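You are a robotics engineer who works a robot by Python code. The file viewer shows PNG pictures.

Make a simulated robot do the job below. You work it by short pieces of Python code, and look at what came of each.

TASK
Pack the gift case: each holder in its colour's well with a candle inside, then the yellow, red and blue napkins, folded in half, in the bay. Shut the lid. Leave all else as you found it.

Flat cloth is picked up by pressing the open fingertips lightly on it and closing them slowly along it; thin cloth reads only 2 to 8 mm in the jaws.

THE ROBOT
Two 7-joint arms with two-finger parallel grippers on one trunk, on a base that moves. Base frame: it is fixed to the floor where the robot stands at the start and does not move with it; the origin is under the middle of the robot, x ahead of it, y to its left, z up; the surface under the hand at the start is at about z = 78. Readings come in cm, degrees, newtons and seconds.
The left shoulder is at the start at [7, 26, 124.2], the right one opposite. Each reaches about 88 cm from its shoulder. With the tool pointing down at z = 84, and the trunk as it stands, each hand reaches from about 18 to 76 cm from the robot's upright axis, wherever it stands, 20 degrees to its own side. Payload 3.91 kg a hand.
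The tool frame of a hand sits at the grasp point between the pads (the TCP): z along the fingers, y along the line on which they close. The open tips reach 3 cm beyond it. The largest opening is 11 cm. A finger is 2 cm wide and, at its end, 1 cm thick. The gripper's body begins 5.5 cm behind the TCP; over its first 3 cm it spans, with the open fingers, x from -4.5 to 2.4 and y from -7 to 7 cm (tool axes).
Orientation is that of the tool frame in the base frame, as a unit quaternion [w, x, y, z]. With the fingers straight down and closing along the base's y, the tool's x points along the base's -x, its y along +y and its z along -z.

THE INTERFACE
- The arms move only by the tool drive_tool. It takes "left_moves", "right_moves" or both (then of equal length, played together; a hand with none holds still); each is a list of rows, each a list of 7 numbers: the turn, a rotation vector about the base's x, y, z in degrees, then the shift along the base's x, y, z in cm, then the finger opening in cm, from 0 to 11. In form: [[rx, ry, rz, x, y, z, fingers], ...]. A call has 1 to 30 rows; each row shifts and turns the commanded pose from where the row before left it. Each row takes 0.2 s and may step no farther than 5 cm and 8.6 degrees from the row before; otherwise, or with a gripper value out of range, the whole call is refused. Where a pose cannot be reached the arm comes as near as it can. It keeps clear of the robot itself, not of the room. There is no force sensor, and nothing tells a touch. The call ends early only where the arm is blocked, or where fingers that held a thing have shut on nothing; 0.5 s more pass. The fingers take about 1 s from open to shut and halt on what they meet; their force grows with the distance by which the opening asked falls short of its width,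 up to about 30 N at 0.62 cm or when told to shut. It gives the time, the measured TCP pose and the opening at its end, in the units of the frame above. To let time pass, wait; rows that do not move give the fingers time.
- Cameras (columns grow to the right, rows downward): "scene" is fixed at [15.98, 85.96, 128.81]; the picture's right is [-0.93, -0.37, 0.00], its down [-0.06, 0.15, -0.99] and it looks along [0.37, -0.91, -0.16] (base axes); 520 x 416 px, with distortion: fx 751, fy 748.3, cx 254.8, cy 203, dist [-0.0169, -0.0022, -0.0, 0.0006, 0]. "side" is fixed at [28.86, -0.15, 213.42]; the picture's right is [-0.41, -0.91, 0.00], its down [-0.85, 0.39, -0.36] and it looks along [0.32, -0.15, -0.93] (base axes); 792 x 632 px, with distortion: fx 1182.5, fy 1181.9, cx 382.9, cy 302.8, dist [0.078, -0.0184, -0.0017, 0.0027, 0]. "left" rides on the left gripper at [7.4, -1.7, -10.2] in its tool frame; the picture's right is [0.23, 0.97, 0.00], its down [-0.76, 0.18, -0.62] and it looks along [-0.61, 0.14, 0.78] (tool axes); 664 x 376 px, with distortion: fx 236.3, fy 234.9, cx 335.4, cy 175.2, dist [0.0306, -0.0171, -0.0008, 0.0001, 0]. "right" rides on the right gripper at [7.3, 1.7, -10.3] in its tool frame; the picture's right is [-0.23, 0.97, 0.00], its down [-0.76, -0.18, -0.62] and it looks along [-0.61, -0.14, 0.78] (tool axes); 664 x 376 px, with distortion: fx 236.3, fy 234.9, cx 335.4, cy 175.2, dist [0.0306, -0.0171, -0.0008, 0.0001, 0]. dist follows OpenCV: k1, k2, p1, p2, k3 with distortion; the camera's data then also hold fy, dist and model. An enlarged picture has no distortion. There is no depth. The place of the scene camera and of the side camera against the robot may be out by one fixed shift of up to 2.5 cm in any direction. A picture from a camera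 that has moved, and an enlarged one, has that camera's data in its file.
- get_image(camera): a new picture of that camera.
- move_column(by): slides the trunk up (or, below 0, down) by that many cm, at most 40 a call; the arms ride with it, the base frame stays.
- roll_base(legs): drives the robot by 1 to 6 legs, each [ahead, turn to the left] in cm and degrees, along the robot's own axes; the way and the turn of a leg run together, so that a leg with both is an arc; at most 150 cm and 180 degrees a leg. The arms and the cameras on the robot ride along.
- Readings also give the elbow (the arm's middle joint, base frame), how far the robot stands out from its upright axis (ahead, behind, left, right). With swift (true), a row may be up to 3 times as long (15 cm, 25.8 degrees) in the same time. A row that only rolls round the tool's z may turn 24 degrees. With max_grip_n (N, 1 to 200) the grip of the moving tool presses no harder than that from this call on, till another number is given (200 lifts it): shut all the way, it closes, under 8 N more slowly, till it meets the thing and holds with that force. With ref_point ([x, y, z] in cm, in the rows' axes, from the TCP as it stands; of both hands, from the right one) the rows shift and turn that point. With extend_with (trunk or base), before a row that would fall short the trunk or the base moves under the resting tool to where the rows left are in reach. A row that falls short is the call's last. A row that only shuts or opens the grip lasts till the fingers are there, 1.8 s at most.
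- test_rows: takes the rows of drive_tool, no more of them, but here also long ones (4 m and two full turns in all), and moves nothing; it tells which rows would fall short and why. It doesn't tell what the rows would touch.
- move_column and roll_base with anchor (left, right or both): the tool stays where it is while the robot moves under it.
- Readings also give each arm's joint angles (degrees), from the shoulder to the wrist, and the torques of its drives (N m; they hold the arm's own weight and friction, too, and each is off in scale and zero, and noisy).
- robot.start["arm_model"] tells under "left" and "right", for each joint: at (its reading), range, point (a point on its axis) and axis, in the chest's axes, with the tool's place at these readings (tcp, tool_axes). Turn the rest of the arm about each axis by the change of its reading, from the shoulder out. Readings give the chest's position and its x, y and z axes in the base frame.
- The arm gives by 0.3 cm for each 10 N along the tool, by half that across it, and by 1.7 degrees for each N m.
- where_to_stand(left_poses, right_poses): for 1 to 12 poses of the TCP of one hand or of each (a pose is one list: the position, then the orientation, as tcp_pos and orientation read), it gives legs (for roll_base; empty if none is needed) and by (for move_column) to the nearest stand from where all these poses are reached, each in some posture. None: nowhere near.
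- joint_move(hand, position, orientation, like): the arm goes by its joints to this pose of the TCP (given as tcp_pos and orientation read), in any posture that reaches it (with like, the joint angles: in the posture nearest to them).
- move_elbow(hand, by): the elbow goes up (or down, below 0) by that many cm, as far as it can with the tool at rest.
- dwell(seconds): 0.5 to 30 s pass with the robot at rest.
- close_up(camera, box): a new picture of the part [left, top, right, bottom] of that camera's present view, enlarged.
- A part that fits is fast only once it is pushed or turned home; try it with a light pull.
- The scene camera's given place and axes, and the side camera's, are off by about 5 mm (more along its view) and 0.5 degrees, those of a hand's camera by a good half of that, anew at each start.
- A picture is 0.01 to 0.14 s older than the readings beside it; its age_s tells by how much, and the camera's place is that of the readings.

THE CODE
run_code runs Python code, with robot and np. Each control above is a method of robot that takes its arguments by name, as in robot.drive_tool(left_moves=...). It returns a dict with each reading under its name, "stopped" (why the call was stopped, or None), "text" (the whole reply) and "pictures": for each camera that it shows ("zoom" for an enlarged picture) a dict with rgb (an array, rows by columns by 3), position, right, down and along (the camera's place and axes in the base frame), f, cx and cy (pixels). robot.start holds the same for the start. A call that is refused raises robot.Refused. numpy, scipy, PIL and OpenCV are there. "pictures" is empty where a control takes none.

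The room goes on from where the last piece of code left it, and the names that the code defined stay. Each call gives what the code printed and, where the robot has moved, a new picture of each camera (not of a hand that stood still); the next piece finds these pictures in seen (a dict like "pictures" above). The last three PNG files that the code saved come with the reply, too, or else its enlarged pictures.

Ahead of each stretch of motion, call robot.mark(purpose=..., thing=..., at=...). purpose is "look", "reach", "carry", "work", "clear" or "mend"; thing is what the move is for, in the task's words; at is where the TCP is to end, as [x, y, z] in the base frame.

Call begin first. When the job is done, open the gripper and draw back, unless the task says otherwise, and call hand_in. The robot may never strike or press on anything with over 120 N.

Request:
begin()

```text
The code runs in /workdir/runs/start0.
time: 0.0
left_tcp_pos: [58.2, 13.36, 113.42]
left_orientation: [0.0, 0.0, 1.0, 0.0]
left_gripper_width: 11.0
left_joint angles: [120.9, 10.3, -117.2, 80.5, -74.5, 33.3, 157.4]
left_joint torques: [21.7, 2.47, 3.26, -3.03, -0.03, -0.03, 0.1]
left_elbow: [40.1, 30.1, 142.4]
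right_tcp_pos: [47.76, -40.76, 120.56]
right_orientation: [0.001, 0.0, 1.0, 0.0]
right_gripper_width: 11.0
right_joint angles: [-30.6, 139.0, 36.9, 102.7, -74.4, 38.2, 136.7]
right_joint torques: [14.6, 10.84, 7.7, -5.73, -0.01, -0.08, -0.03]
right_elbow: [24.3, -49.4, 148.6]
trunk travel left (down, up): [-75.2, 18.8]
robot x, y, heading: [-0.05, -0.06, 0.1]
stands out: [63.0, 28.0, 38.0, 58.0]
chest position: [0.02, -0.01, 124.24]
chest axes: [[1.0, 0.0, -0.0002], [0.0, 1.0, 0.0001], [0.0002, -0.0001, 1.0]]
at 0 s; pictures: scene, right, left, side
```

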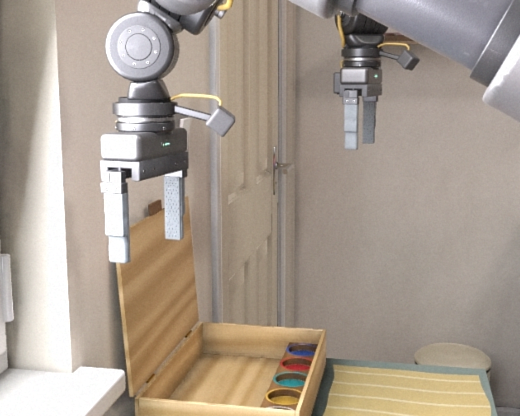

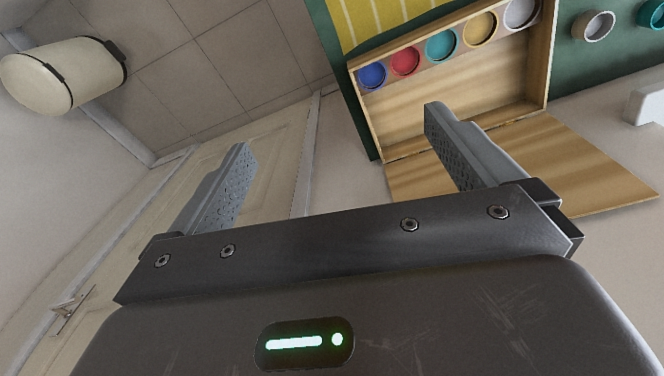

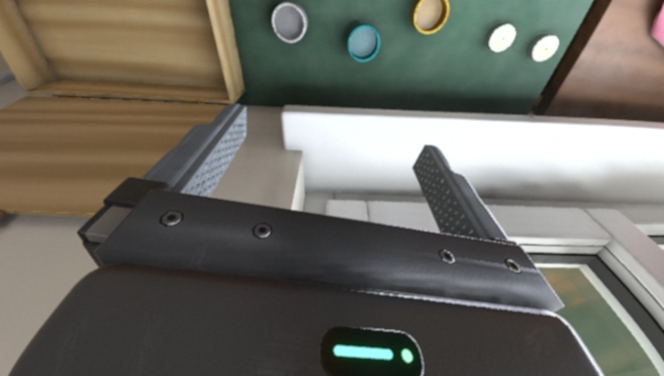

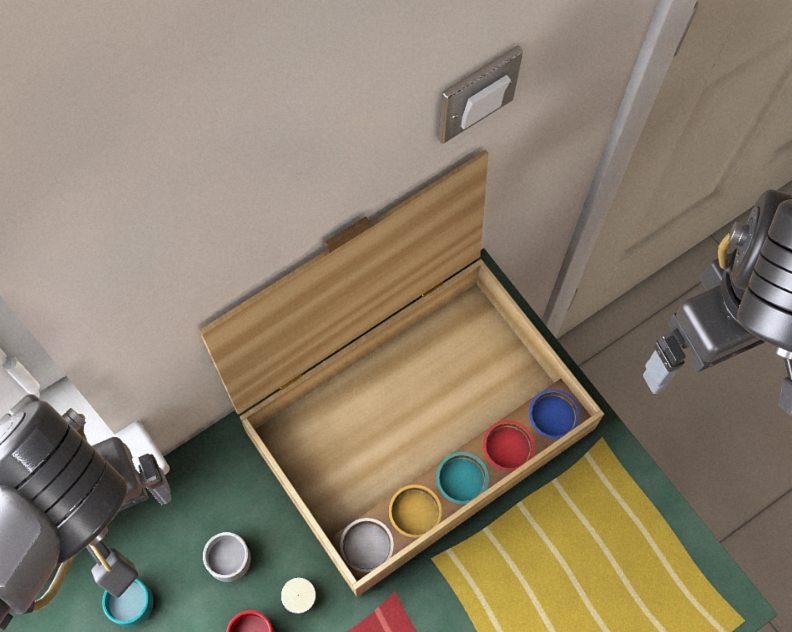

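```python
import numpy as np, cv2
from PIL import Image
s=robot.start
print(s.keys())
for k,v in s['pictures'].items():
    print(k,{a:b for a,b in v.items() if a!='rgb'}, v['rgb'].shape)
print(s['arm_model'])
def save(img,name,scale=1):
    im=Image.fromarray(np.asarray(img).astype(np.uint8))
    if scale!=1: im=im.resize((int(im.width*scale),int(im.height*scale)),Image.LANCZOS)
    im.save(name)
save(s['pictures']['side']['rgb'],'side0.png',1.6)
save(s['pictures']['left']['rgb'],'left0.png',2)
save(s['pictures']['right']['rgb'],'right0.png',2)
```

```text
dict_keys(['stopped', 'text', 'time', 'left_tcp_pos', 'left_orientation', 'left_gripper_width', 'left_joint angles', 'left_joint torques', 'left_elbow', 'right_tcp_pos', 'right_orientation', 'right_gripper_width', 'right_joint angles', 'right_joint torques', 'right_elbow', 'trunk travel left (down, up)', 'robot x, y, heading', 'stands out', 'chest position', 'chest axes', 'pictures', 'arm_model'])
scene {'position': array([ 15.98,  85.96, 128.81]), 'right': array([-0.9273, -0.3744,  0.    ]), 'down': array([-0.0616,  0.1525, -0.9864]), 'along': array([ 0.3693, -0.9147, -0.1645]), 'f': 751.0, 'cx': 254.8, 'cy': 203.0, 'fy': 748.3, 'dist': array([-0.0169, -0.0022, -0.    ,  0.0006,  0.    ]), 'model': 'radial', 'age_s': 0.042} (416, 520, 3)
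right {'position': array([ 40.36, -39.11, 130.83]), 'right': array([0.2275, 0.9738, 0.0012]), 'down': array([ 0.7608, -0.1784,  0.6241]), 'along': array([ 0.6079, -0.1411, -0.7814]), 'f': 236.3, 'cx': 335.4, 'cy': 175.2, 'fy': 234.9, 'dist': array([ 0.0306, -0.0171, -0.0008,  0.0001,  0.    ]), 'model': 'radial', 'age_s': 0.046} (376, 664, 3)
left {'position': array([ 50.8 ,  11.68, 123.58]), 'right': array([-2.275e-01,  9.738e-01, -1.000e-04]), 'down': array([0.7613, 0.1779, 0.6236]), 'along': array([ 0.6073,  0.1417, -0.7817]), 'f': 236.3, 'cx': 335.4, 'cy': 175.2, 'fy': 234.9, 'dist': array([ 0.0306, -0.0171, -0.0008,  0.0001,  0.    ]), 'model': 'radial', 'age_s': 0.022} (376, 664, 3)
side {'position': array([ 2.8860e+01, -1.5000e-01,  2.1342e+02]), 'right': array([-0.415 , -0.9098,  0.    ]), 'down': array([-0.8498,  0.3876, -0.3571]), 'along': array([ 0.3249, -0.1482, -0.9341]), 'f': 1182.5, 'cx': 382.9, 'cy': 302.8, 'fy': 1181.9, 'dist': array([ 0.078 , -0.0184, -0.0017,  0.0027,  0.    ]), 'model': 'radial', 'age_s': 0.024} (632, 792, 3)
{'left': {'at': [120.87, 10.34, -117.21, 80.49, -74.48, 33.31, 157.41], 'range': [[-66.0, 170.0], [-23.0, 147.0], [-147.0, 147.0], [2.0, 144.0], [-84.0, 84.0], [-115.0, 115.0], [-172.0, 172.0]], 'point': [[6.98, 18.79, 0.01], [6.98, 26.03, 0.01], [16.56, 28.06, 5.74], [40.08, 30.11, 18.15], [54.22, 11.77, 14.68], [58.15, 13.4, 8.2], [58.15, 13.4, 2.7]], 'axis': [[0.0, -1.0, 0.0001], [-0.5133, 0.0001, 0.8582], [-0.8443, -0.1796, -0.5049], [0.386, 0.4498, -0.8054], [-0.7713, -0.3216, -0.5493], [-0.3844, 0.9232, -0.0008], [-0.0005, 0.0007, 1.0]], 'slides': [False, False, False, False, False, False, False], 'tcp': [58.16, 13.39, -10.8], 'tool_axes': [[-1.0, -0.0003, -0.0005], [-0.0003, 1.0, -0.0007], [0.0005, -0.0007, -1.0]]}, 'right':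 {'at': [-30.6, 139.05, 36.87, 102.73, -74.37, 38.22, 136.67], 'range': [[-66.0, 170.0], [-23.0, 147.0], [-147.0, 147.0], [2.0, 144.0], [-84.0, 84.0], [-115.0, 115.0], [-172.0, 172.0]], 'point': [[6.98, -18.77, 0.01], [6.98, -26.0, 0.01], [11.34, -33.44, 7.39], [24.28, -49.4, 24.4], [44.2, -37.46, 21.44], [47.7, -40.75, 15.35], [47.71, -40.75, 9.85]], 'axis': [[0.0, -1.0, 0.0001], [-0.8608, 0.0, 0.5089], [0.3843, -0.6554, 0.6502], [-0.2496, 0.6043, 0.7566], [0.5707, -0.5394, 0.6191], [0.6861, 0.7275, 0.0014], [0.0014, 0.0006, -1.0]], 'slides': [False, False, False, False, False, False, False], 'tcp': [47.73, -40.74, -3.65], 'tool_axes': [[-1.0, -0.0001, -0.0014], [-0.0001, 1.0, 0.0006], [0.0014, 0.0006, -1.0]]}}
at 0 s; pictures: side0.png, left0.png, right0.png
```

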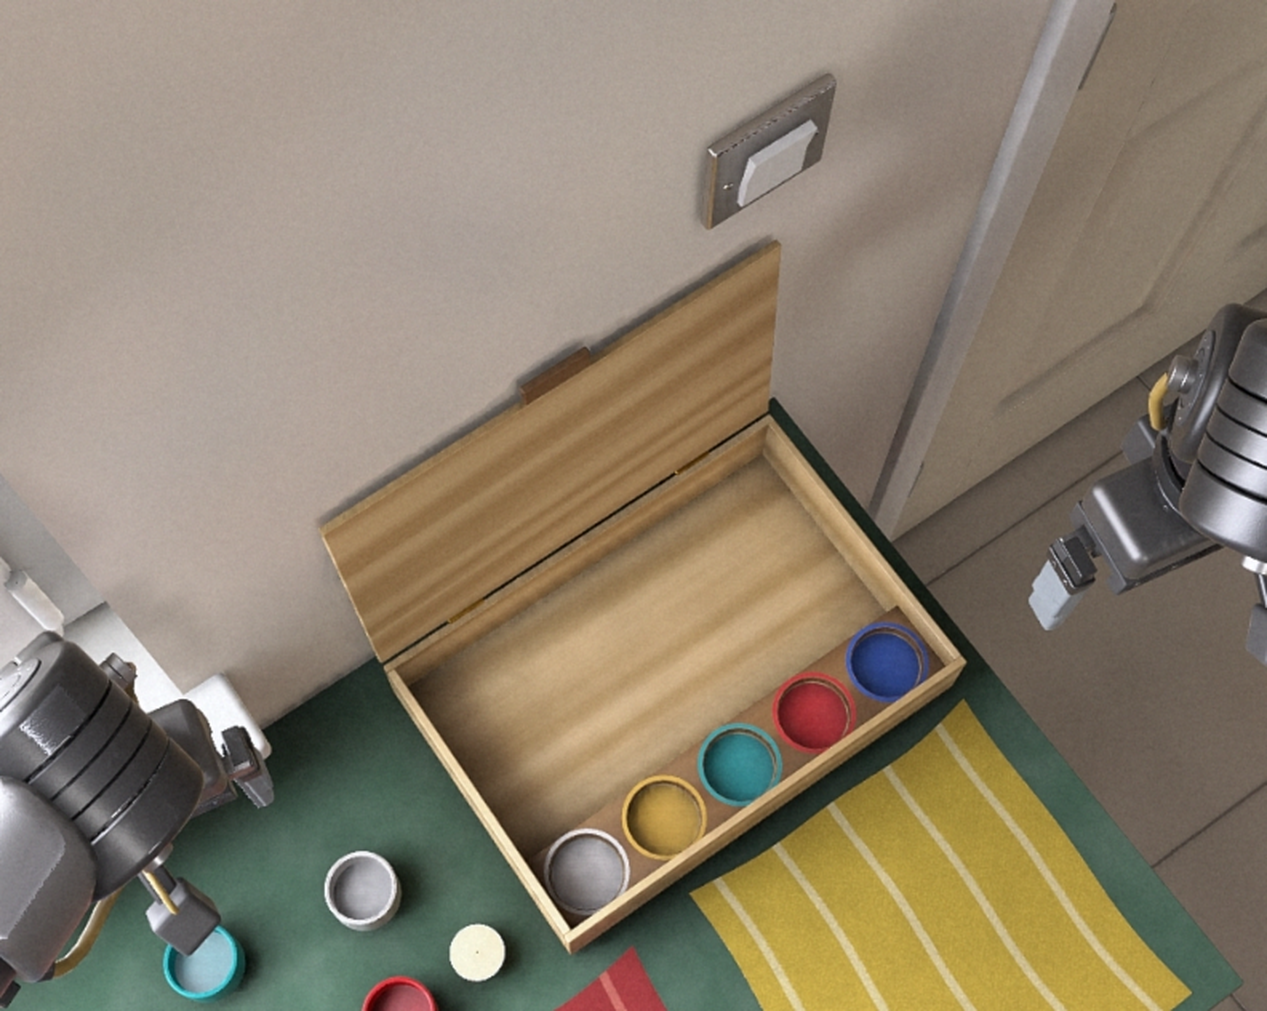

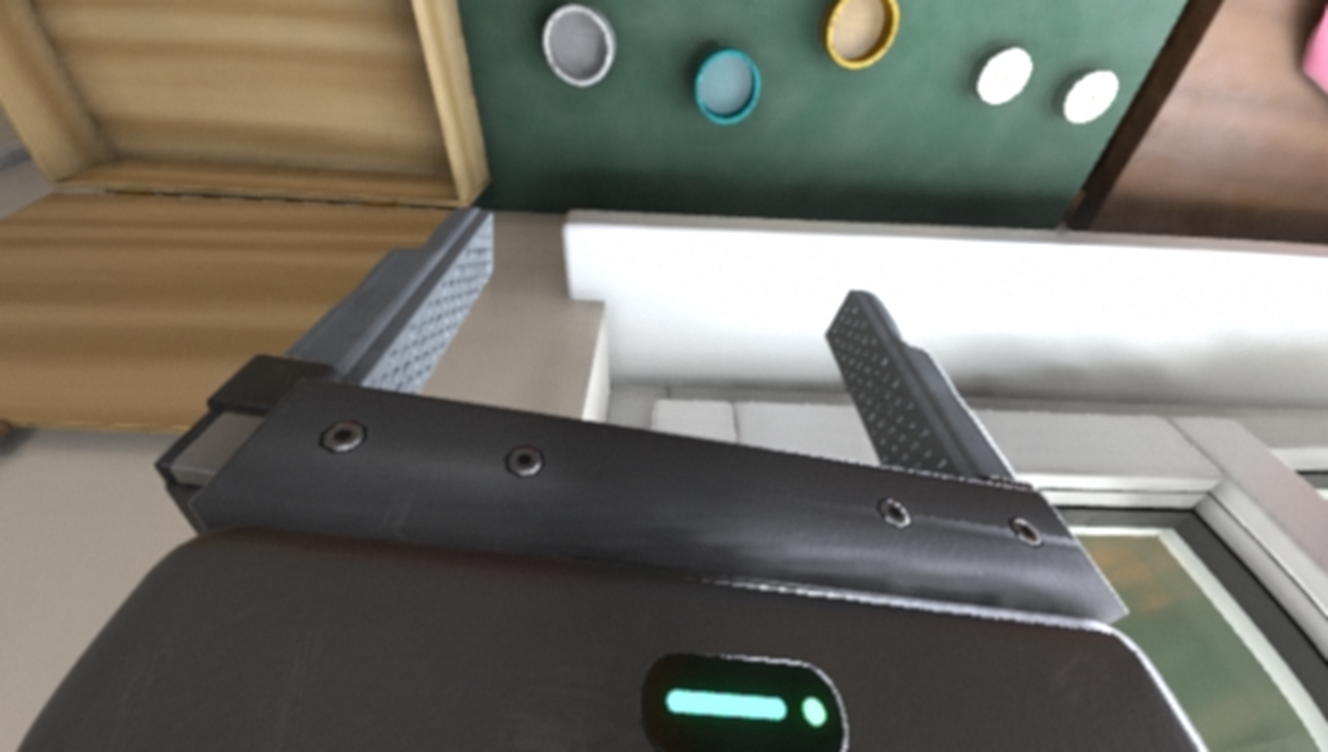

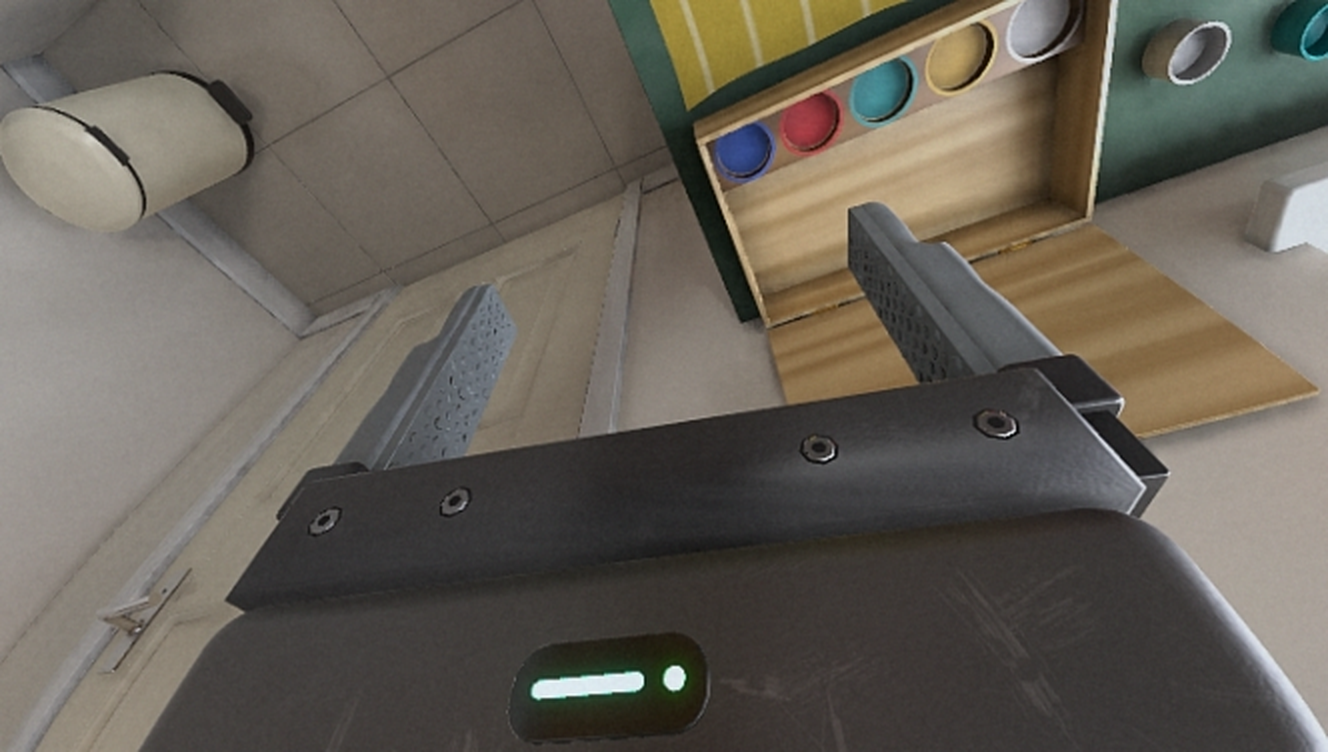

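```python
from scipy.spatial.transform import Rotation as Rot
def camK(p):
    K=np.array([[p['f'],0,p['cx']],[0,p.get('fy',p['f']),p['cy']],[0,0,1.]])
    d=np.array(p.get('dist',np.zeros(5)),float)
    R=np.array([p['right'],p['down'],p['along']],float)
    return K,d,R,np.array(p['position'],float)
def ray(p,uv):
    K,d,R,c=camK(p)
    n=cv2.undistortPointsIter(np.array(uv,float).reshape(-1,1,2),K,d,None,None,(cv2.TERM_CRITERIA_COUNT|cv2.TERM_CRITERIA_EPS,50,1e-9)).reshape(-1,2)
    v=np.c_[n,np.ones(len(n))]@R
    v/=np.linalg.norm(v,axis=1)[:,None]
    return c,v
def onz(p,uv,z):
    c,v=ray(p,uv)
    t=(z-c[2])/v[:,2]
    out=c+v*t[:,None]
    return out[0] if len(out)==1 else out
def proj(p,X):
    K,d,R,c=camK(p)
    X=np.array(X,float).reshape(-1,3)
    Y=(X-c)@R.T
    x=Y[:,0]/Y[:,2]; y=Y[:,1]/Y[:,2]
    r2=x*x+y*y
    k=1+d[0]*r2+d[1]*r2**2+d[4]*r2**3
    xd=x*k+2*d[2]*x*y+d[3]*(r2+2*x*x); yd=y*k+d[2]*(r2+2*y*y)+2*d[3]*x*y
    uv=np.c_[K[0,0]*xd+K[0,2],K[1,1]*yd+K[1,2]]
    uv[(Y[:,2]<=0)|(r2>3.2)]=-1e4
    return uv
def tri(obs):
    A=np.zeros((3,3));b=np.zeros(3);L=[]
    for p,uv in obs:
        c,v=ray(p,uv);v=v[0]
        M=np.eye(3)-np.outer(v,v);A+=M;b+=M@c;L.append((c,M))
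    X=np.linalg.solve(A,b)
    return X,[round(float(np.linalg.norm(M@(X-c))),2) for c,M in L]
def topdown(p,z,xr=(15,80),yr=(-45,60),res=10,grid=5,name=None):
    # image: up = +x, left = +y
    xs=np.arange(xr[1],xr[0],-1/res); ys=np.arange(yr[1],yr[0],-1/res)
    XX,YY=np.meshgrid(xs,ys,indexing='ij')
    uv=proj(p,np.c_[XX.ravel(),YY.ravel(),np.full(XX.size,z)]).astype(np.float32)
    im=cv2.remap(np.ascontiguousarray(p['rgb']).astype(np.uint8),uv[:,0].reshape(XX.shape),uv[:,1].reshape(XX.shape),cv2.INTER_CUBIC)
    if grid:
        ov=im.copy()
        for x in range(int(np.ceil(xr[0]/grid)*grid),int(xr[1])+1,grid):
            r=int(round((xr[1]-x)*res)); cv2.line(ov,(0,r),(im.shape[1],r),(255,255,255),1)
        for y in range(int(np.ceil(yr[0]/grid)*grid),int(yr[1])+1,grid):
            c=int(round((yr[1]-y)*res)); cv2.line(ov,(c,0),(c,im.shape[0]),(255,255,255),1)
        im=cv2.addWeighted(im,0.7,ov,0.3,0)
        for x in range(int(np.ceil(xr[0]/grid)*grid),int(xr[1])+1,grid):
            r=int(round((xr[1]-x)*res)); cv2.putText(im,str(x),(2,r-2),cv2.FONT_HERSHEY_SIMPLEX,0.4,(255,0,255),1)
        for y in range(int(np.ceil(yr[0]/grid)*grid),int(yr[1])+1,grid):
            c=int(round((yr[1]-y)*res)); cv2.putText(im,str(y),(c+2,12),cv2.FONT_HERSHEY_SIMPLEX,0.4,(255,0,255),1)
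    if name: save(im,name)
    return im
P0=s['pictures']
topdown(P0['side'],78,name='td_side.png')
topdown(P0['left'],78,name='td_left.png')
topdown(P0['right'],78,name='td_right.png')
```

```text
at 0 s; pictures: td_side.png, td_left.png, td_right.png
```

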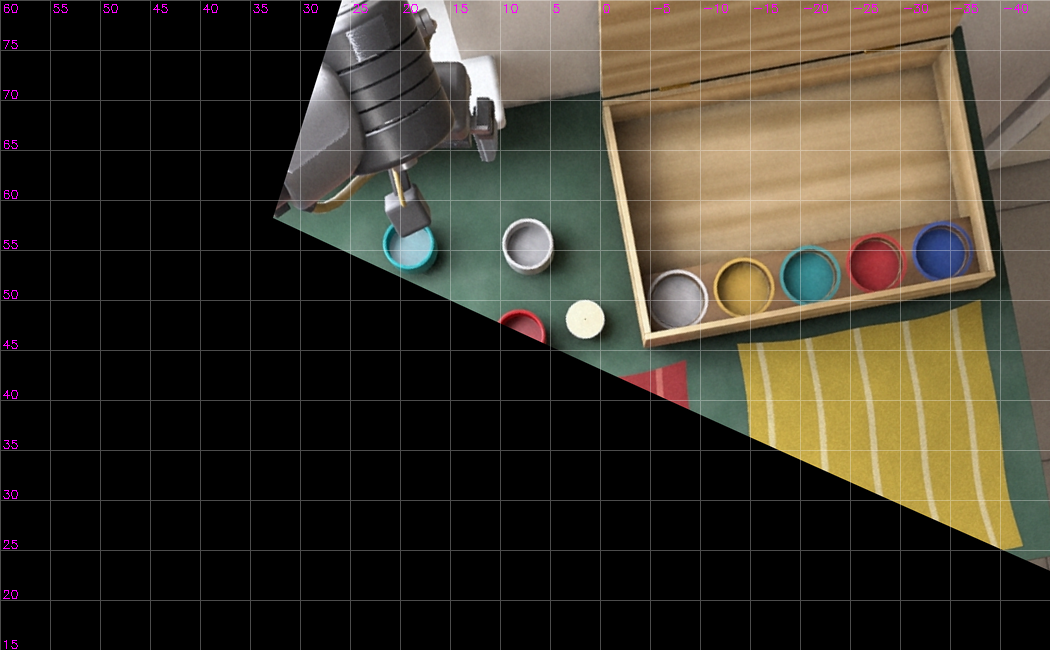

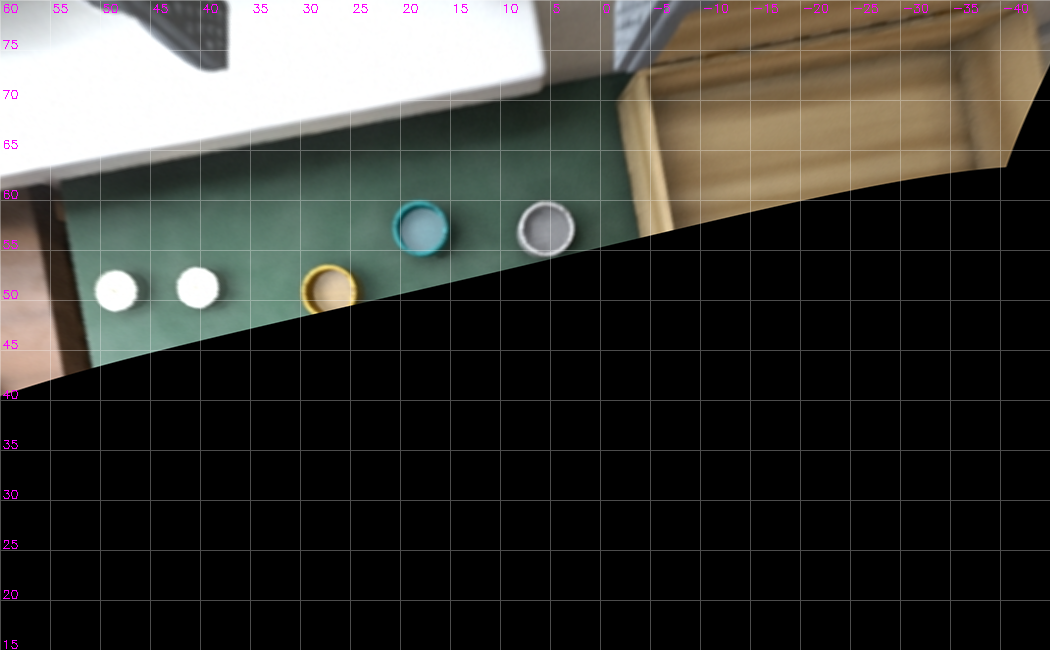

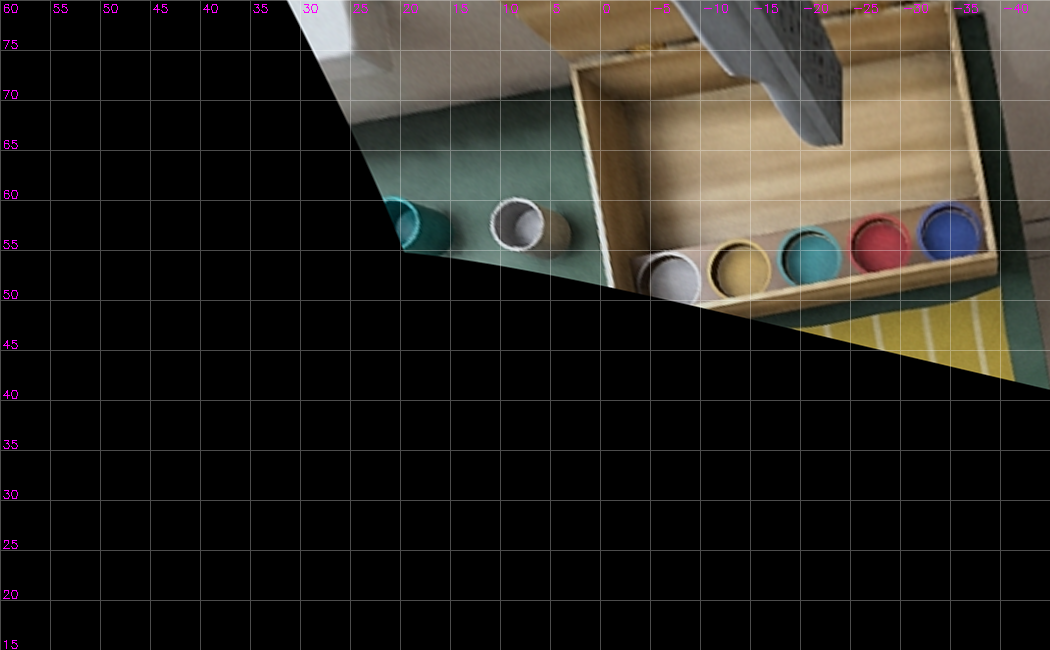

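```python
def cu(cam,box,name=None):
    r=robot.close_up(camera=cam,box=box)
    p=r['pictures']['zoom']
    if name: save(p['rgb'],name)
    return p
z1=cu('side',[320,370,620,610],'a.png')
z2=cu('side',[90,490,350,632],'b.png')
z3=cu('scene',[100,180,360,416],'c.png')
print({a:b for a,b in z1.items() if a!='rgb'},z1['rgb'].shape)
```

```text
{'position': array([ 2.8860e+01, -1.5000e-01,  2.1342e+02]), 'right': array([-0.415 , -0.9098,  0.    ]), 'down': array([-0.8498,  0.3876, -0.3571]), 'along': array([ 0.3249, -0.1482, -0.9341]), 'f': 3126.5, 'cx': 167.1, 'cy': -177.4, 'age_s': 0.024} (632, 792, 3)
at 0 s; pictures: a.png, b.png, c.png
```

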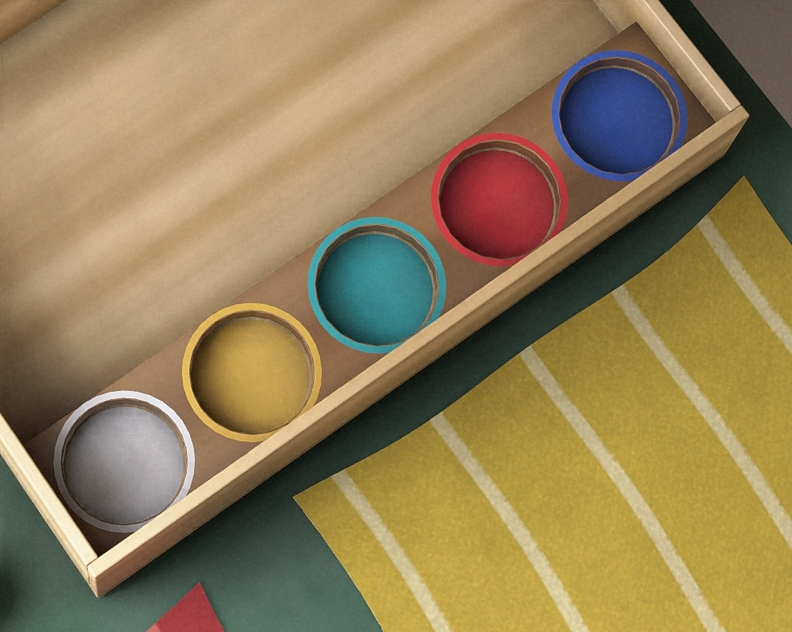

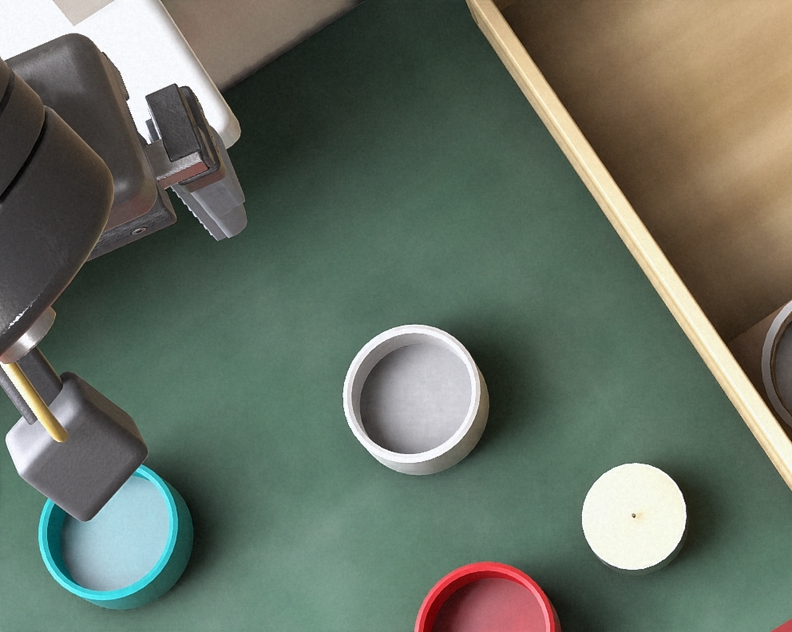

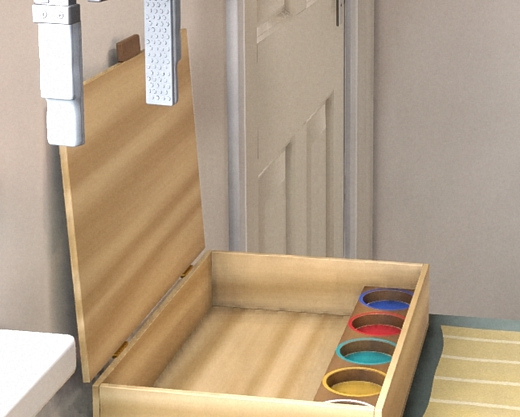

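```python
z4=cu('side',[300,190,400,270],'a.png')
z5=cu('scene',[130,185,205,245],'b.png')
z6=cu('scene',[240,310,350,416],'c.png')
```

```text
at 0 s; pictures: a.png, b.png, c.png
```

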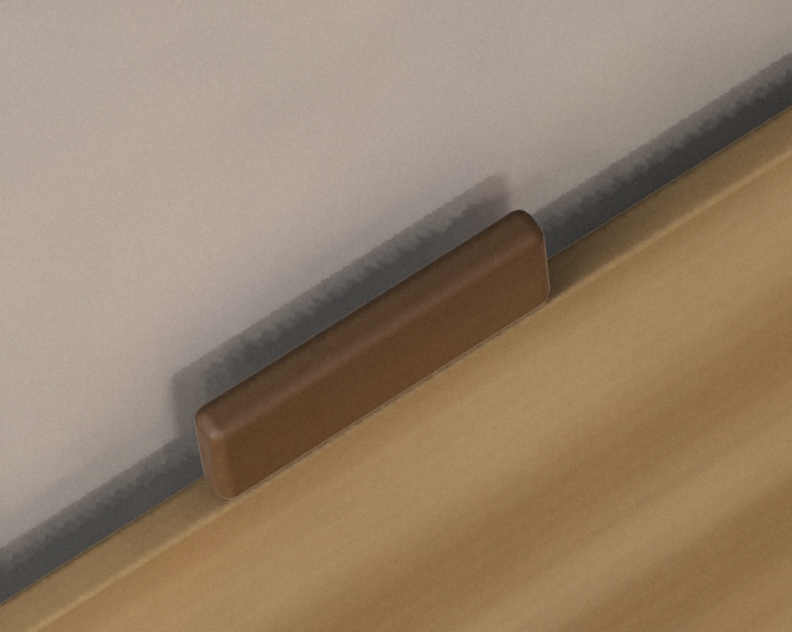

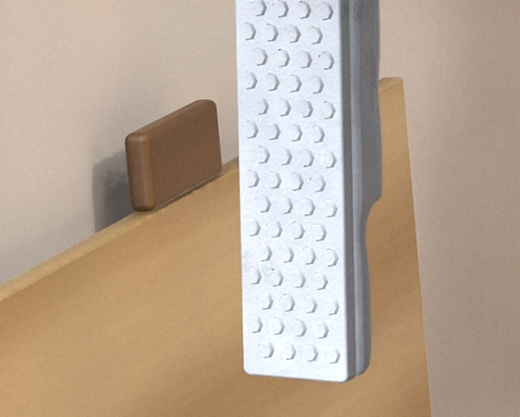

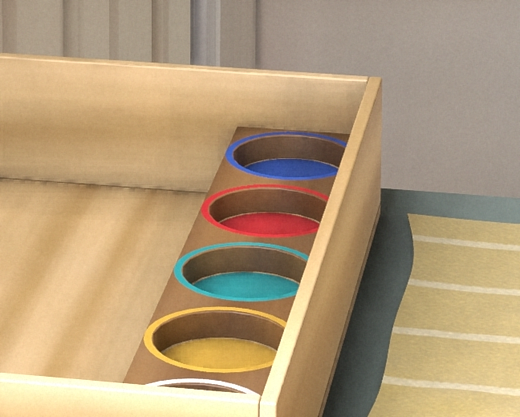

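```python
z7=cu('right',[330,0,600,170],'a.png')
z8=cu('right',[540,0,664,80],'b.png')
z9=cu('left',[220,0,460,136],'c.png')
```

```text
at 0 s; pictures: a.png, b.png, c.png
```

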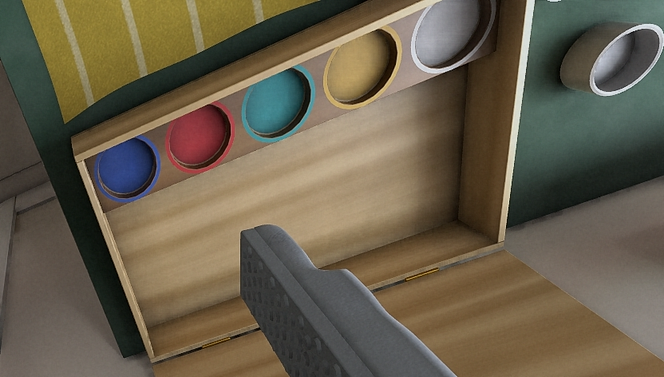

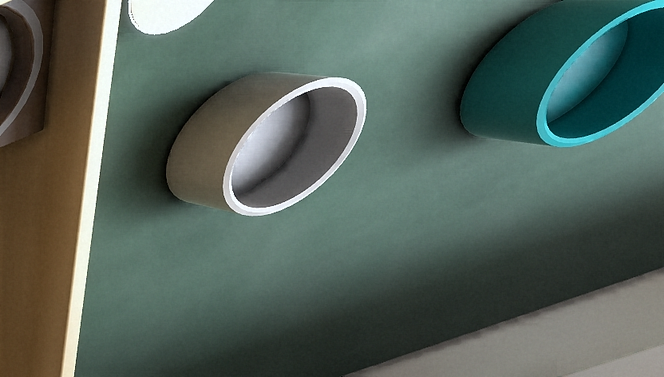

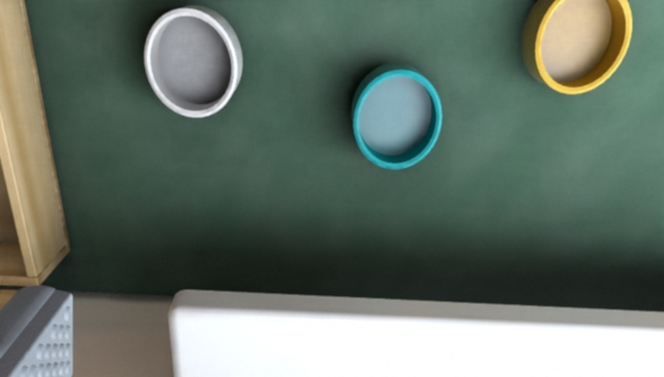

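```python
print('near right top',tri([(z1,(748,113)),(z7,(72,137)),(z6,(382,77))]))
print('far left top',tri([(z7,(505,243)),(z9,(38,280))]), tri([(z7,(505,243)),(z9,(38,280)),(P0['side'],(240,416))]))
print('white rim',tri([(z8,(295,146)),(z9,(190,63))]),tri([(z8,(295,146)),(z9,(190,63)),(z2,(412,393))]))
for nm,a,b,c in [('blue',(620,116),(127,169),(290,156)),('red',(499,200),(200,137),(268,211)),('teal',(377,285),(278,101),(245,272)),('yellow',(252,372),(362,67),(218,341))]:
    print(nm,tri([(z7,b),(z6,c)]),tri([(z1,a),(z7,b)]),tri([(z1,a),(z6,c)]))
print('tab',tri([(z4,(205,415)),(z5,(135,135))]),tri([(z4,(528,215)),(z5,(208,101))]))

def q2R(q): return Rot.from_quat([q[1],q[2],q[3],q[0]])
def R2q(R):
    x,y,z,w=R.as_quat(); return [float(w),float(x),float(y),float(z)]
R0=q2R([0,0,1,0])
def ori(yaw=0,pitch=0,roll=0):
    # yaw about base z; pitch about the yawed y (+: fingers point back to robot); roll about yawed x (+: fingers point to +y)
    return Rot.from_euler('z',yaw,degrees=True)*Rot.from_euler('y',pitch,degrees=True)*Rot.from_euler('x',roll,degrees=True)*R0
last=s
cmd={h:[np.array(s[h+'_tcp_pos'],float),q2R(s[h+'_orientation']),11.0] for h in ('left','right')}
def sync(r,h):
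    cmd[h][0]=np.array(r[h+'_tcp_pos'],float); cmd[h][1]=q2R(r[h+'_orientation'])
def show(r):
    print('t',r['time'],'stopped',r['stopped'])
    for h in ('left','right'):
        Rm=q2R(r[h+'_orientation'])
        print(h,r[h+'_tcp_pos'],'err',np.round(np.array(r[h+'_tcp_pos'])-cmd[h][0],2),'rot err',np.round((Rm*cmd[h][1].inv()).as_rotvec(degrees=True),2),'w',r[h+'_gripper_width'],'q',r[h+'_joint angles'],'elb',r[h+'_elbow'])
    print('chest',r['chest position'],'base',r['robot x, y, heading'])
def dense(start,wps,blend):
    # start/wps: (p,R,g). polyline with rounded corners -> dense samples
    pts=[start]+list(wps)
    def lerp(a,b,t):
        return (a[0]+(b[0]-a[0])*t, Rot.from_rotvec((b[1]*a[1].inv()).as_rotvec()*t)*a[1], a[2]+(b[2]-a[2])*t)
    def L(a,b): return max(np.linalg.norm(b[0]-a[0]),np.degrees((b[1]*a[1].inv()).magnitude())*0.55,1e-6)
    out=[pts[0]];prev=pts[0]
    bl=blend if hasattr(blend,'__len__') else [blend]*(len(pts)-2)
    for i in range(1,len(pts)):
        if i<len(pts)-1 and bl[i-1]>0:
            la=L(pts[i-1],pts[i]);lb=L(pts[i],pts[i+1])
            a=lerp(pts[i],pts[i-1],min(bl[i-1]/la,0.5)); b=lerp(pts[i],pts[i+1],min(bl[i-1]/lb,0.5))
            out+=[lerp(prev,a,t) for t in np.linspace(0,1,30)[1:]]
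            out+=[lerp(lerp(a,pts[i],t),lerp(pts[i],b,t),t) for t in np.linspace(0,1,20)[1:]]
            prev=b
        else:
            out+=[lerp(prev,pts[i],t) for t in np.linspace(0,1,30)[1:]]; prev=pts[i]
    S=np.r_[0,np.cumsum([L(out[i],out[i+1]) for i in range(len(out)-1)])]
    def at(sv):
        i=min(max(np.searchsorted(S,sv)-1,0),len(out)-2)
        return lerp(out[i],out[i+1],np.clip((sv-S[i])/max(S[i+1]-S[i],1e-9),0,1))
    return at,S[-1]
def profile(Ltot,v,v0,v1,acc):
    sv=np.linspace(0,Ltot,400)
    vv=np.minimum(v,np.minimum(np.sqrt(v0**2+2*acc*sv),np.sqrt(v1**2+2*acc*(Ltot-sv))))
    T=np.r_[0,np.cumsum(np.diff(sv)/((vv[1:]+vv[:-1])/2))]
    n=max(1,int(np.ceil(T[-1]-1e-6)))
    return np.interp(np.linspace(0,T[-1],n+1),T,sv)/Ltot
def norm_wps(start,wps):
    o=[];pr=start
    for w in wps:
        w=list(w)+[None]*(3-len(w))
        pr=(pr[0] if w[0] is None else np.array(w[0],float),pr[1] if w[1] is None else w[1],pr[2] if w[2] is None else float(w[2]))
        o.append(pr)
    return o
def plan(left=None,right=None,v=4.2,v0=1.0,v1=0.6,acc=1.0,blend=4,start=None):
    fs={}
    for h,w in (('left',left),('right',right)):
        if w is not None:
            st=tuple((start or cmd)[h]); fs[h]=dense(st,norm_wps(st,w),blend)
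    Lm=max(f[1] for f in fs.values())
    fr=profile(Lm,v,v0,v1,acc)
    return {h:[f[0](a*f[1]) for a in fr[1:]] for h,f in fs.items()}
def rows_of(h,poses):
    pr=tuple(cmd[h]);rows=[]
    for p in poses:
        rows.append([float(a) for a in (*(p[1]*pr[1].inv()).as_rotvec(degrees=True),*(p[0]-pr[0]),np.clip(p[2],0,11))]);pr=p
    return rows
def test(pl):
    r=robot.test_rows(**{h+'_moves':rows_of(h,p) for h,p in pl.items()}); print(r['text']); return r
def run(pl,quiet=False,**kw):
    global last
    n=len(next(iter(pl.values())))
    for i in range(0,n,30):
        r=robot.drive_tool(**{h+'_moves':rows_of(h,p[i:i+30]) for h,p in pl.items()},**kw)
        for h,p in pl.items(): cmd[h]=list(p[i:i+30][-1])
        last=r
        if r['stopped']:
            print('STOPPED',r['text']);break
    if not quiet or r['stopped']: show(r)
    return r
pl=plan(left=[([39,16,113],ori(0,25),11)])
print(len(pl['left']));t=test(pl)
```

```text
near right top (array([ 51.79255779, -38.6365831 ,  83.81982139]), [0.82, 0.89, 0.73])
far left top (array([69.64762136, -1.63418118, 84.15507574]), [0.03, 0.03]) (array([69.10203075, -1.15087253, 84.16052662]), [0.7, 0.66, 1.3])
white rim (array([56.67607996,  5.78651139, 80.97652908]), [0.04, 0.04]) (array([56.21580632,  6.33216566, 80.55714987]), [0.58, 0.81, 1.34])
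blue (array([ 55.75292455, -35.10158881,  81.13166194]), [0.07, 0.07]) (array([ 55.66460539, -34.55081118,  78.3804083 ]), [1.02, 1.02]) (array([ 54.51292856, -33.14583565,  81.88180973]), [0.51, 0.51])
red (array([ 54.537382  , -28.46778965,  81.1205667 ]), [0.06, 0.06]) (array([ 54.3799962 , -27.7324486 ,  78.58077252]), [0.93, 0.93]) (array([ 53.3532649 , -26.68363617,  81.8481353 ]), [0.5, 0.5])
teal (array([ 53.23209562, -21.86355501,  81.09486897]), [0.01, 0.01]) (array([ 53.00923215, -21.01786914,  78.8864509 ]), [0.79, 0.79]) (array([ 52.18104501, -20.29545981,  81.78613134]), [0.48, 0.48])
yellow (array([ 52.13906284, -15.27426997,  81.04502385]), [0.11, 0.11]) (array([ 51.81037189, -14.36846754,  79.30394601]), [0.84, 0.84]) (array([ 51.03269064, -13.8735668 ,  81.68328329]), [0.47, 0.47])
tab (array([ 73.40842187, -14.05608192, 109.39894535]), [0.47, 0.47]) (array([ 74.18965168, -18.73628301, 109.42405579]), [0.45, 0.45])
8
left hand would fall short: row 6, 7, 8 (row 6: joint 5, 7 at its end (1 is at the shoulder); short by 0.8 cm and 1.0 degrees; another posture of the arm reaches the last pose; with extend_with the robot looks for a place from which the rows are in reach)
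at 0 s; pictures: scene, side
```

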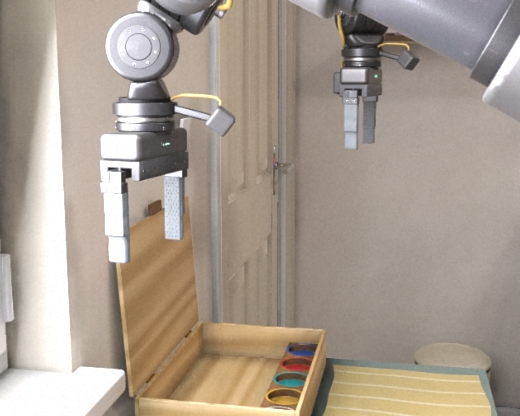

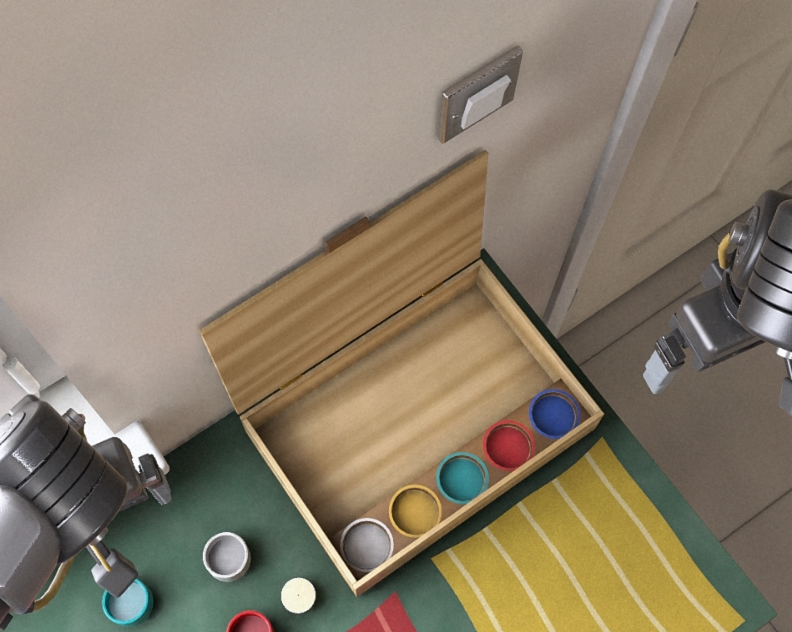

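```python
AM=s['arm_model']
from scipy.optimize import least_squares
def rodr(a,th):
    K=np.array([[0,-a[2],a[1]],[a[2],0,-a[0]],[-a[1],a[0],0]])
    return np.eye(3)+np.sin(th)*K+(1-np.cos(th))*K@K
def fk(h,q,chest=(0,0,124.24),full=False):
    m=AM[h];R=np.eye(3);t=np.zeros(3);pts=[];axs=[]
    for i in range(7):
        a=np.array(m['axis'][i]);a=a/np.linalg.norm(a);p=np.array(m['point'][i])
        pts.append(R@p+t+chest);axs.append(R@a)
        Ri=rodr(a,np.radians(q[i]-m['at'][i]))
        t=R@(p-Ri@p)+t;R=R@Ri
    P=R@np.array(m['tcp'])+t+chest;Rt=R@np.array(m['tool_axes']).T
    return (P,Rt,np.array(pts),np.array(axs)) if full else (P,Rt)
def ik(h,p,Rr,q0,chest=(0,0,124.24),wq=0.0,iters=80):
    rg=np.array(AM[h]['range']);q=np.clip(np.array(q0,float),rg[:,0],rg[:,1]);Rm=Rr.as_matrix()
    for it in range(iters):
        P,Rt,pts,axs=fk(h,q,chest,True)
        e=np.r_[p-P,20*Rot.from_matrix(Rm@Rt.T).as_rotvec()]
        if np.linalg.norm(e)<0.01 and (wq==0 or it>40):break
        J=np.r_[np.cross(axs,P-pts).T,20*axs.T]
        act=np.ones(7)
        for _ in range(3):
            Ja=J*act
            dq=Ja.T@np.linalg.solve(Ja@Ja.T+0.5*np.eye(6),e)
            bad=((q>=rg[:,1]-1e-6)&(dq>0))|((q<=rg[:,0]+1e-6)&(dq<0))
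            if not bad.any():break
            act[bad]=0
        if wq:
            u=(q-rg.mean(1))/((rg[:,1]-rg[:,0])/2)
            g=-wq*u**5
            dq+=(np.eye(7)-np.linalg.pinv(J)@J)@g
        dq*=min(1,0.3/max(np.abs(dq).max(),1e-9))
        q=np.clip(q+np.degrees(dq),rg[:,0],rg[:,1])
    P,Rt,pts,axs=fk(h,q,chest,True)
    e=np.r_[p-P,20*Rot.from_matrix(Rm@Rt.T).as_rotvec()]
    return q,np.linalg.norm(e),pts[3]
np.set_printoptions(precision=2,suppress=True,linewidth=160)
print(fk('left',np.zeros(7),full=True))
rng=np.random.default_rng(0)
def sols(h,p,Rr,n=30,chest=(0,0,124.24)):
    rg=np.array(AM[h]['range']);out=[]
    for i in range(n):
        q,e,el=ik(h,np.array(p,float),Rr,rng.uniform(rg[:,0],rg[:,1]),chest,wq=0.3)
        if e<0.2 and not any(np.abs(q-o[0]).max()<15 for o in out): out.append((q,el))
    return out
for h,p in (('left',[50,20,82]),('left',[53,-20,83]),('left',[28,15,81]),('right',[50,0,82]),('right',[30,-35,81])):
    print(h,p)
    for q,el in sols(h,p,ori(10)): print('  ',q.round(0),el.round(0))
```

```text
(array([ 7.  , 26.01, 36.45]), array([[-1.,  0.,  0.],
       [ 0.,  1., -0.],
       [-0., -0., -1.]]), array([[  6.98,  18.79, 124.25],
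       [  6.98,  26.03, 124.25],
       [  6.98,  26.02, 112.9 ],
       [ 10.09,  26.02,  86.41],
       [  6.99,  26.01,  63.2 ],
       [  7.  ,  26.01,  55.45],
       [  7.  ,  26.01,  49.95]]), array([[ 0., -1.,  0.],
       [ 1.,  0.,  0.],
       [-0.,  0.,  1.],
       [-0., -1.,  0.],
       [ 1., -0.,  0.],
       [-0., -1.,  0.],
       [-0.,  0.,  1.]]))
left [50, 20, 82]
   [  77.   27. -101.   93.  -74.  -13.  166.] [ 41.  40. 116.]
left [53, -20, 83]
left [28, 15, 81]
   [  78.   12. -124.  133.  -70.  -32. -142.] [ 43.  31. 115.]
right [50, 0, 82]
   [  28.  -10.  -41.   83.   29. -113.    4.] [ 26. -17.  93.]
   [  76.   -2. -101.   73.  -76.  -10.  155.] [ 43. -22. 115.]
   [  24.  -14.  -28.   84.    0. -112.   21.] [ 24. -15.  92.]
right [30, -35, 81]
   [  68.   60. -106.  131.  -69.  -31.  147.] [ 27. -57. 115.]
   [ 83. -15. 129. 131.  61. -31. 150.] [ 44. -18. 118.]
at 0 s; pictures: none, as the robot has not moved
```

```python
import io,contextlib
pl=plan(left=[([46,46,111],ori(-80,0),7)])
print(len(pl['left']));t=test(pl)
def follow(h,poses,q0,chest=(0,0,124.24),wq=0.3):
    q=np.array(q0,float);out=[]
    for p in poses:
        q,e,el=ik(h,p[0],p[1],q,chest,wq=wq);out.append((q.copy(),e,el))
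    return out
for o in follow('left',pl['left'],s['left_joint angles'])[::3]: print(o[0].round(0),round(o[1],2),o[2].round(0))
zf=cu('scene',[90,150,200,275],'a.png')
zl=cu('left',[470,0,664,130],'b.png')
```

```text
14
every row is in reach
[ 121.   12. -116.   82.  -75.   32.  155.] 0.0 [ 40.  31. 142.]
[ 124.   23. -119.   94.  -73.   30.  138.] 0.0 [ 38.  38. 143.]
[ 127.   36. -122.  104.  -75.   26.  112.] 0.0 [ 34.  46. 142.]
[ 131.   48. -126.  107.  -79.   24.   80.] 0.0 [ 29.  53. 141.]
[ 134.   56. -129.  107.  -83.   22.   55.] 0.0 [ 25.  56. 139.]
at 0 s; pictures: scene, side, a.png, b.png
```

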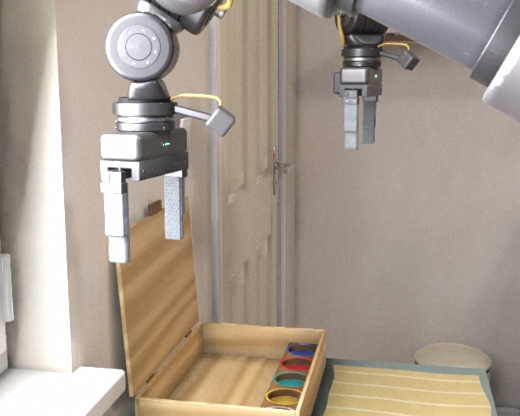

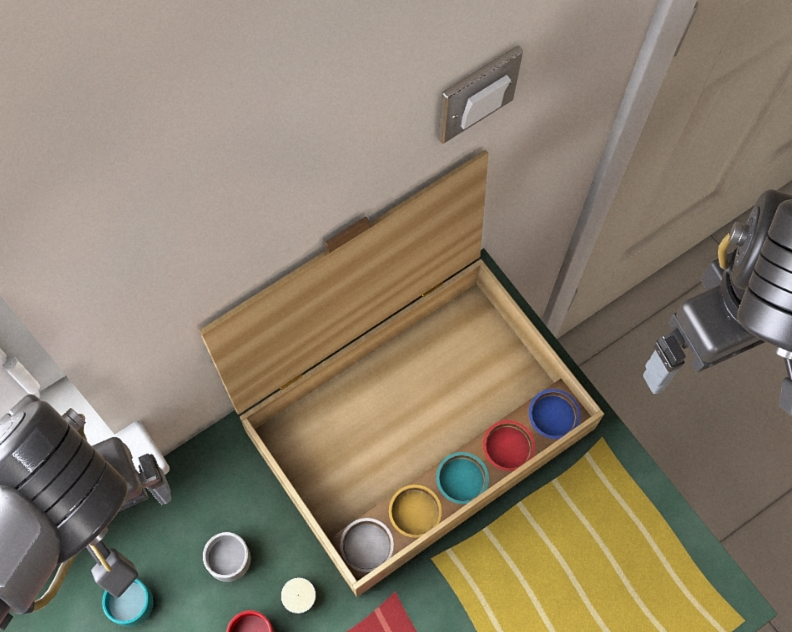

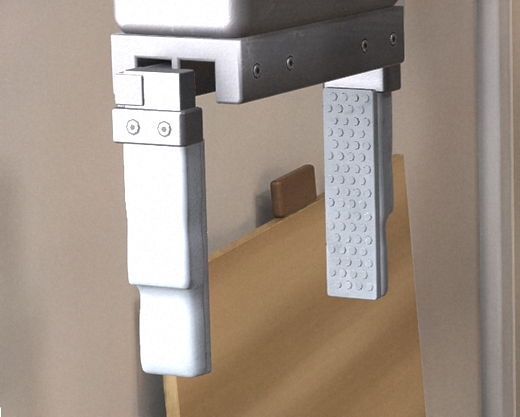

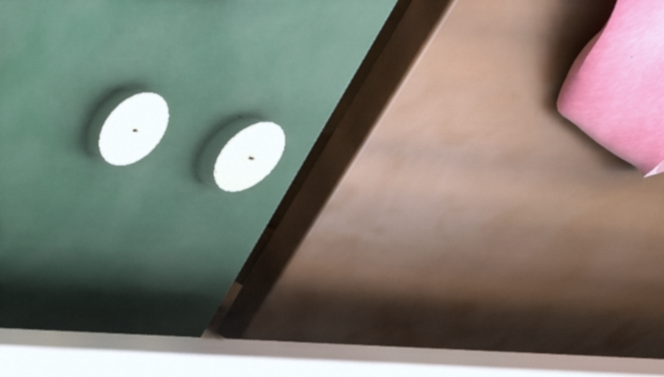

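```python
def img(cam): return robot.get_image(camera=cam)['pictures'][cam]
def look(cam,X,rad=4.0,p=None,name=None,minzoom=6):
    p=p or img(cam);H,W=p['rgb'].shape[:2]
    X=np.array(X,float)
    a=np.linspace(0,2*np.pi,16)
    uv=proj(p,X+rad*np.c_[np.cos(a),np.sin(a),0*a])
    if (uv<-5000).any(): return None
    lo=uv.min(0);hi=uv.max(0);c=(lo+hi)/2
    if not(0<c[0]<W and 0<c[1]<H): return None
    w=max(hi[0]-lo[0],(hi[1]-lo[1])*W/H,W/minzoom);w=min(w,W-1);hh=w*H/W
    l=np.clip(c[0]-w/2,0,W-w);t=np.clip(c[1]-hh/2,0,H-hh)
    return cu(cam,[int(l),int(t),int(l+w),int(t+hh)],name)
views={}   # name -> list of (cam, picture)
est={'h_white':[56.7,5.8,81],'h_teal':[56.7,17.5,81],'h_yellow':[50.8,26,81],'cA':[51,39,79.5],'cB':[51,47,79.5],'cC':[48.7,0.5,79.5],
     'w_blue':[55.7,-35.1,81.1],'w_red':[54.5,-28.5,81.1],'w_teal':[53.2,-21.9,81.1],'w_yellow':[52.1,-15.3,81.1],'w_white':[51,-8.7,81.1]}
def collect(cam,names,tag):
    p=img(cam);got=[]
    for n in names:
        z=look(cam,est[n],4.5,p)
        if z is not None:
            z['cam']=cam;z['tag']=tag;z['tcp']=(np.array(last[cam+'_tcp_pos']),q2R(last[cam+'_orientation'])) if cam in('left','right') else None
            views.setdefault(n,[]).append(z);got.append(n)
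    return got
for cam in ('left','right','side'): print(cam,collect(cam,list(est),'start'))
print(collect('scene',['w_blue','w_red','w_teal','w_yellow'],'start'))
robot.mark(purpose='reach',thing='candle',at=[46,46,111])
r=run(pl)
pL=img('left')
topdown(pL,78,xr=(0,75),yr=(-20,70),res=12,name='td.png')
```

```text
left ['h_white', 'h_teal', 'h_yellow', 'cA', 'cB']
right ['h_white', 'h_teal', 'w_blue', 'w_red', 'w_teal', 'w_yellow', 'w_white']
side ['h_white', 'h_teal', 'cC', 'w_blue', 'w_red', 'w_teal', 'w_yellow', 'w_white']
['w_blue', 'w_red', 'w_teal', 'w_yellow']
t 3.3 stopped None
left [46.04, 46.04, 110.99] err [ 0.04  0.04 -0.01] rot err [-0.03  0.32 -0.1 ] w 7.11 q [140.3, 54.0, -140.5, 106.9, -75.9, 24.1, 53.2] elb [24.1, 55.5, 141.1]
right [47.78, -40.77, 120.55] err [ 0.02 -0.01 -0.01] rot err [ 0.11 -0.    0.  ] w 11.0 q [-30.6, 139.0, 36.8, 102.7, -74.4, 38.2, 136.6] elb [24.3, -49.4, 148.6]
chest [0.02, -0.0, 124.25] base [-0.05, -0.06, 0.1]
at 3 s; pictures: scene, left, side, td.png
```

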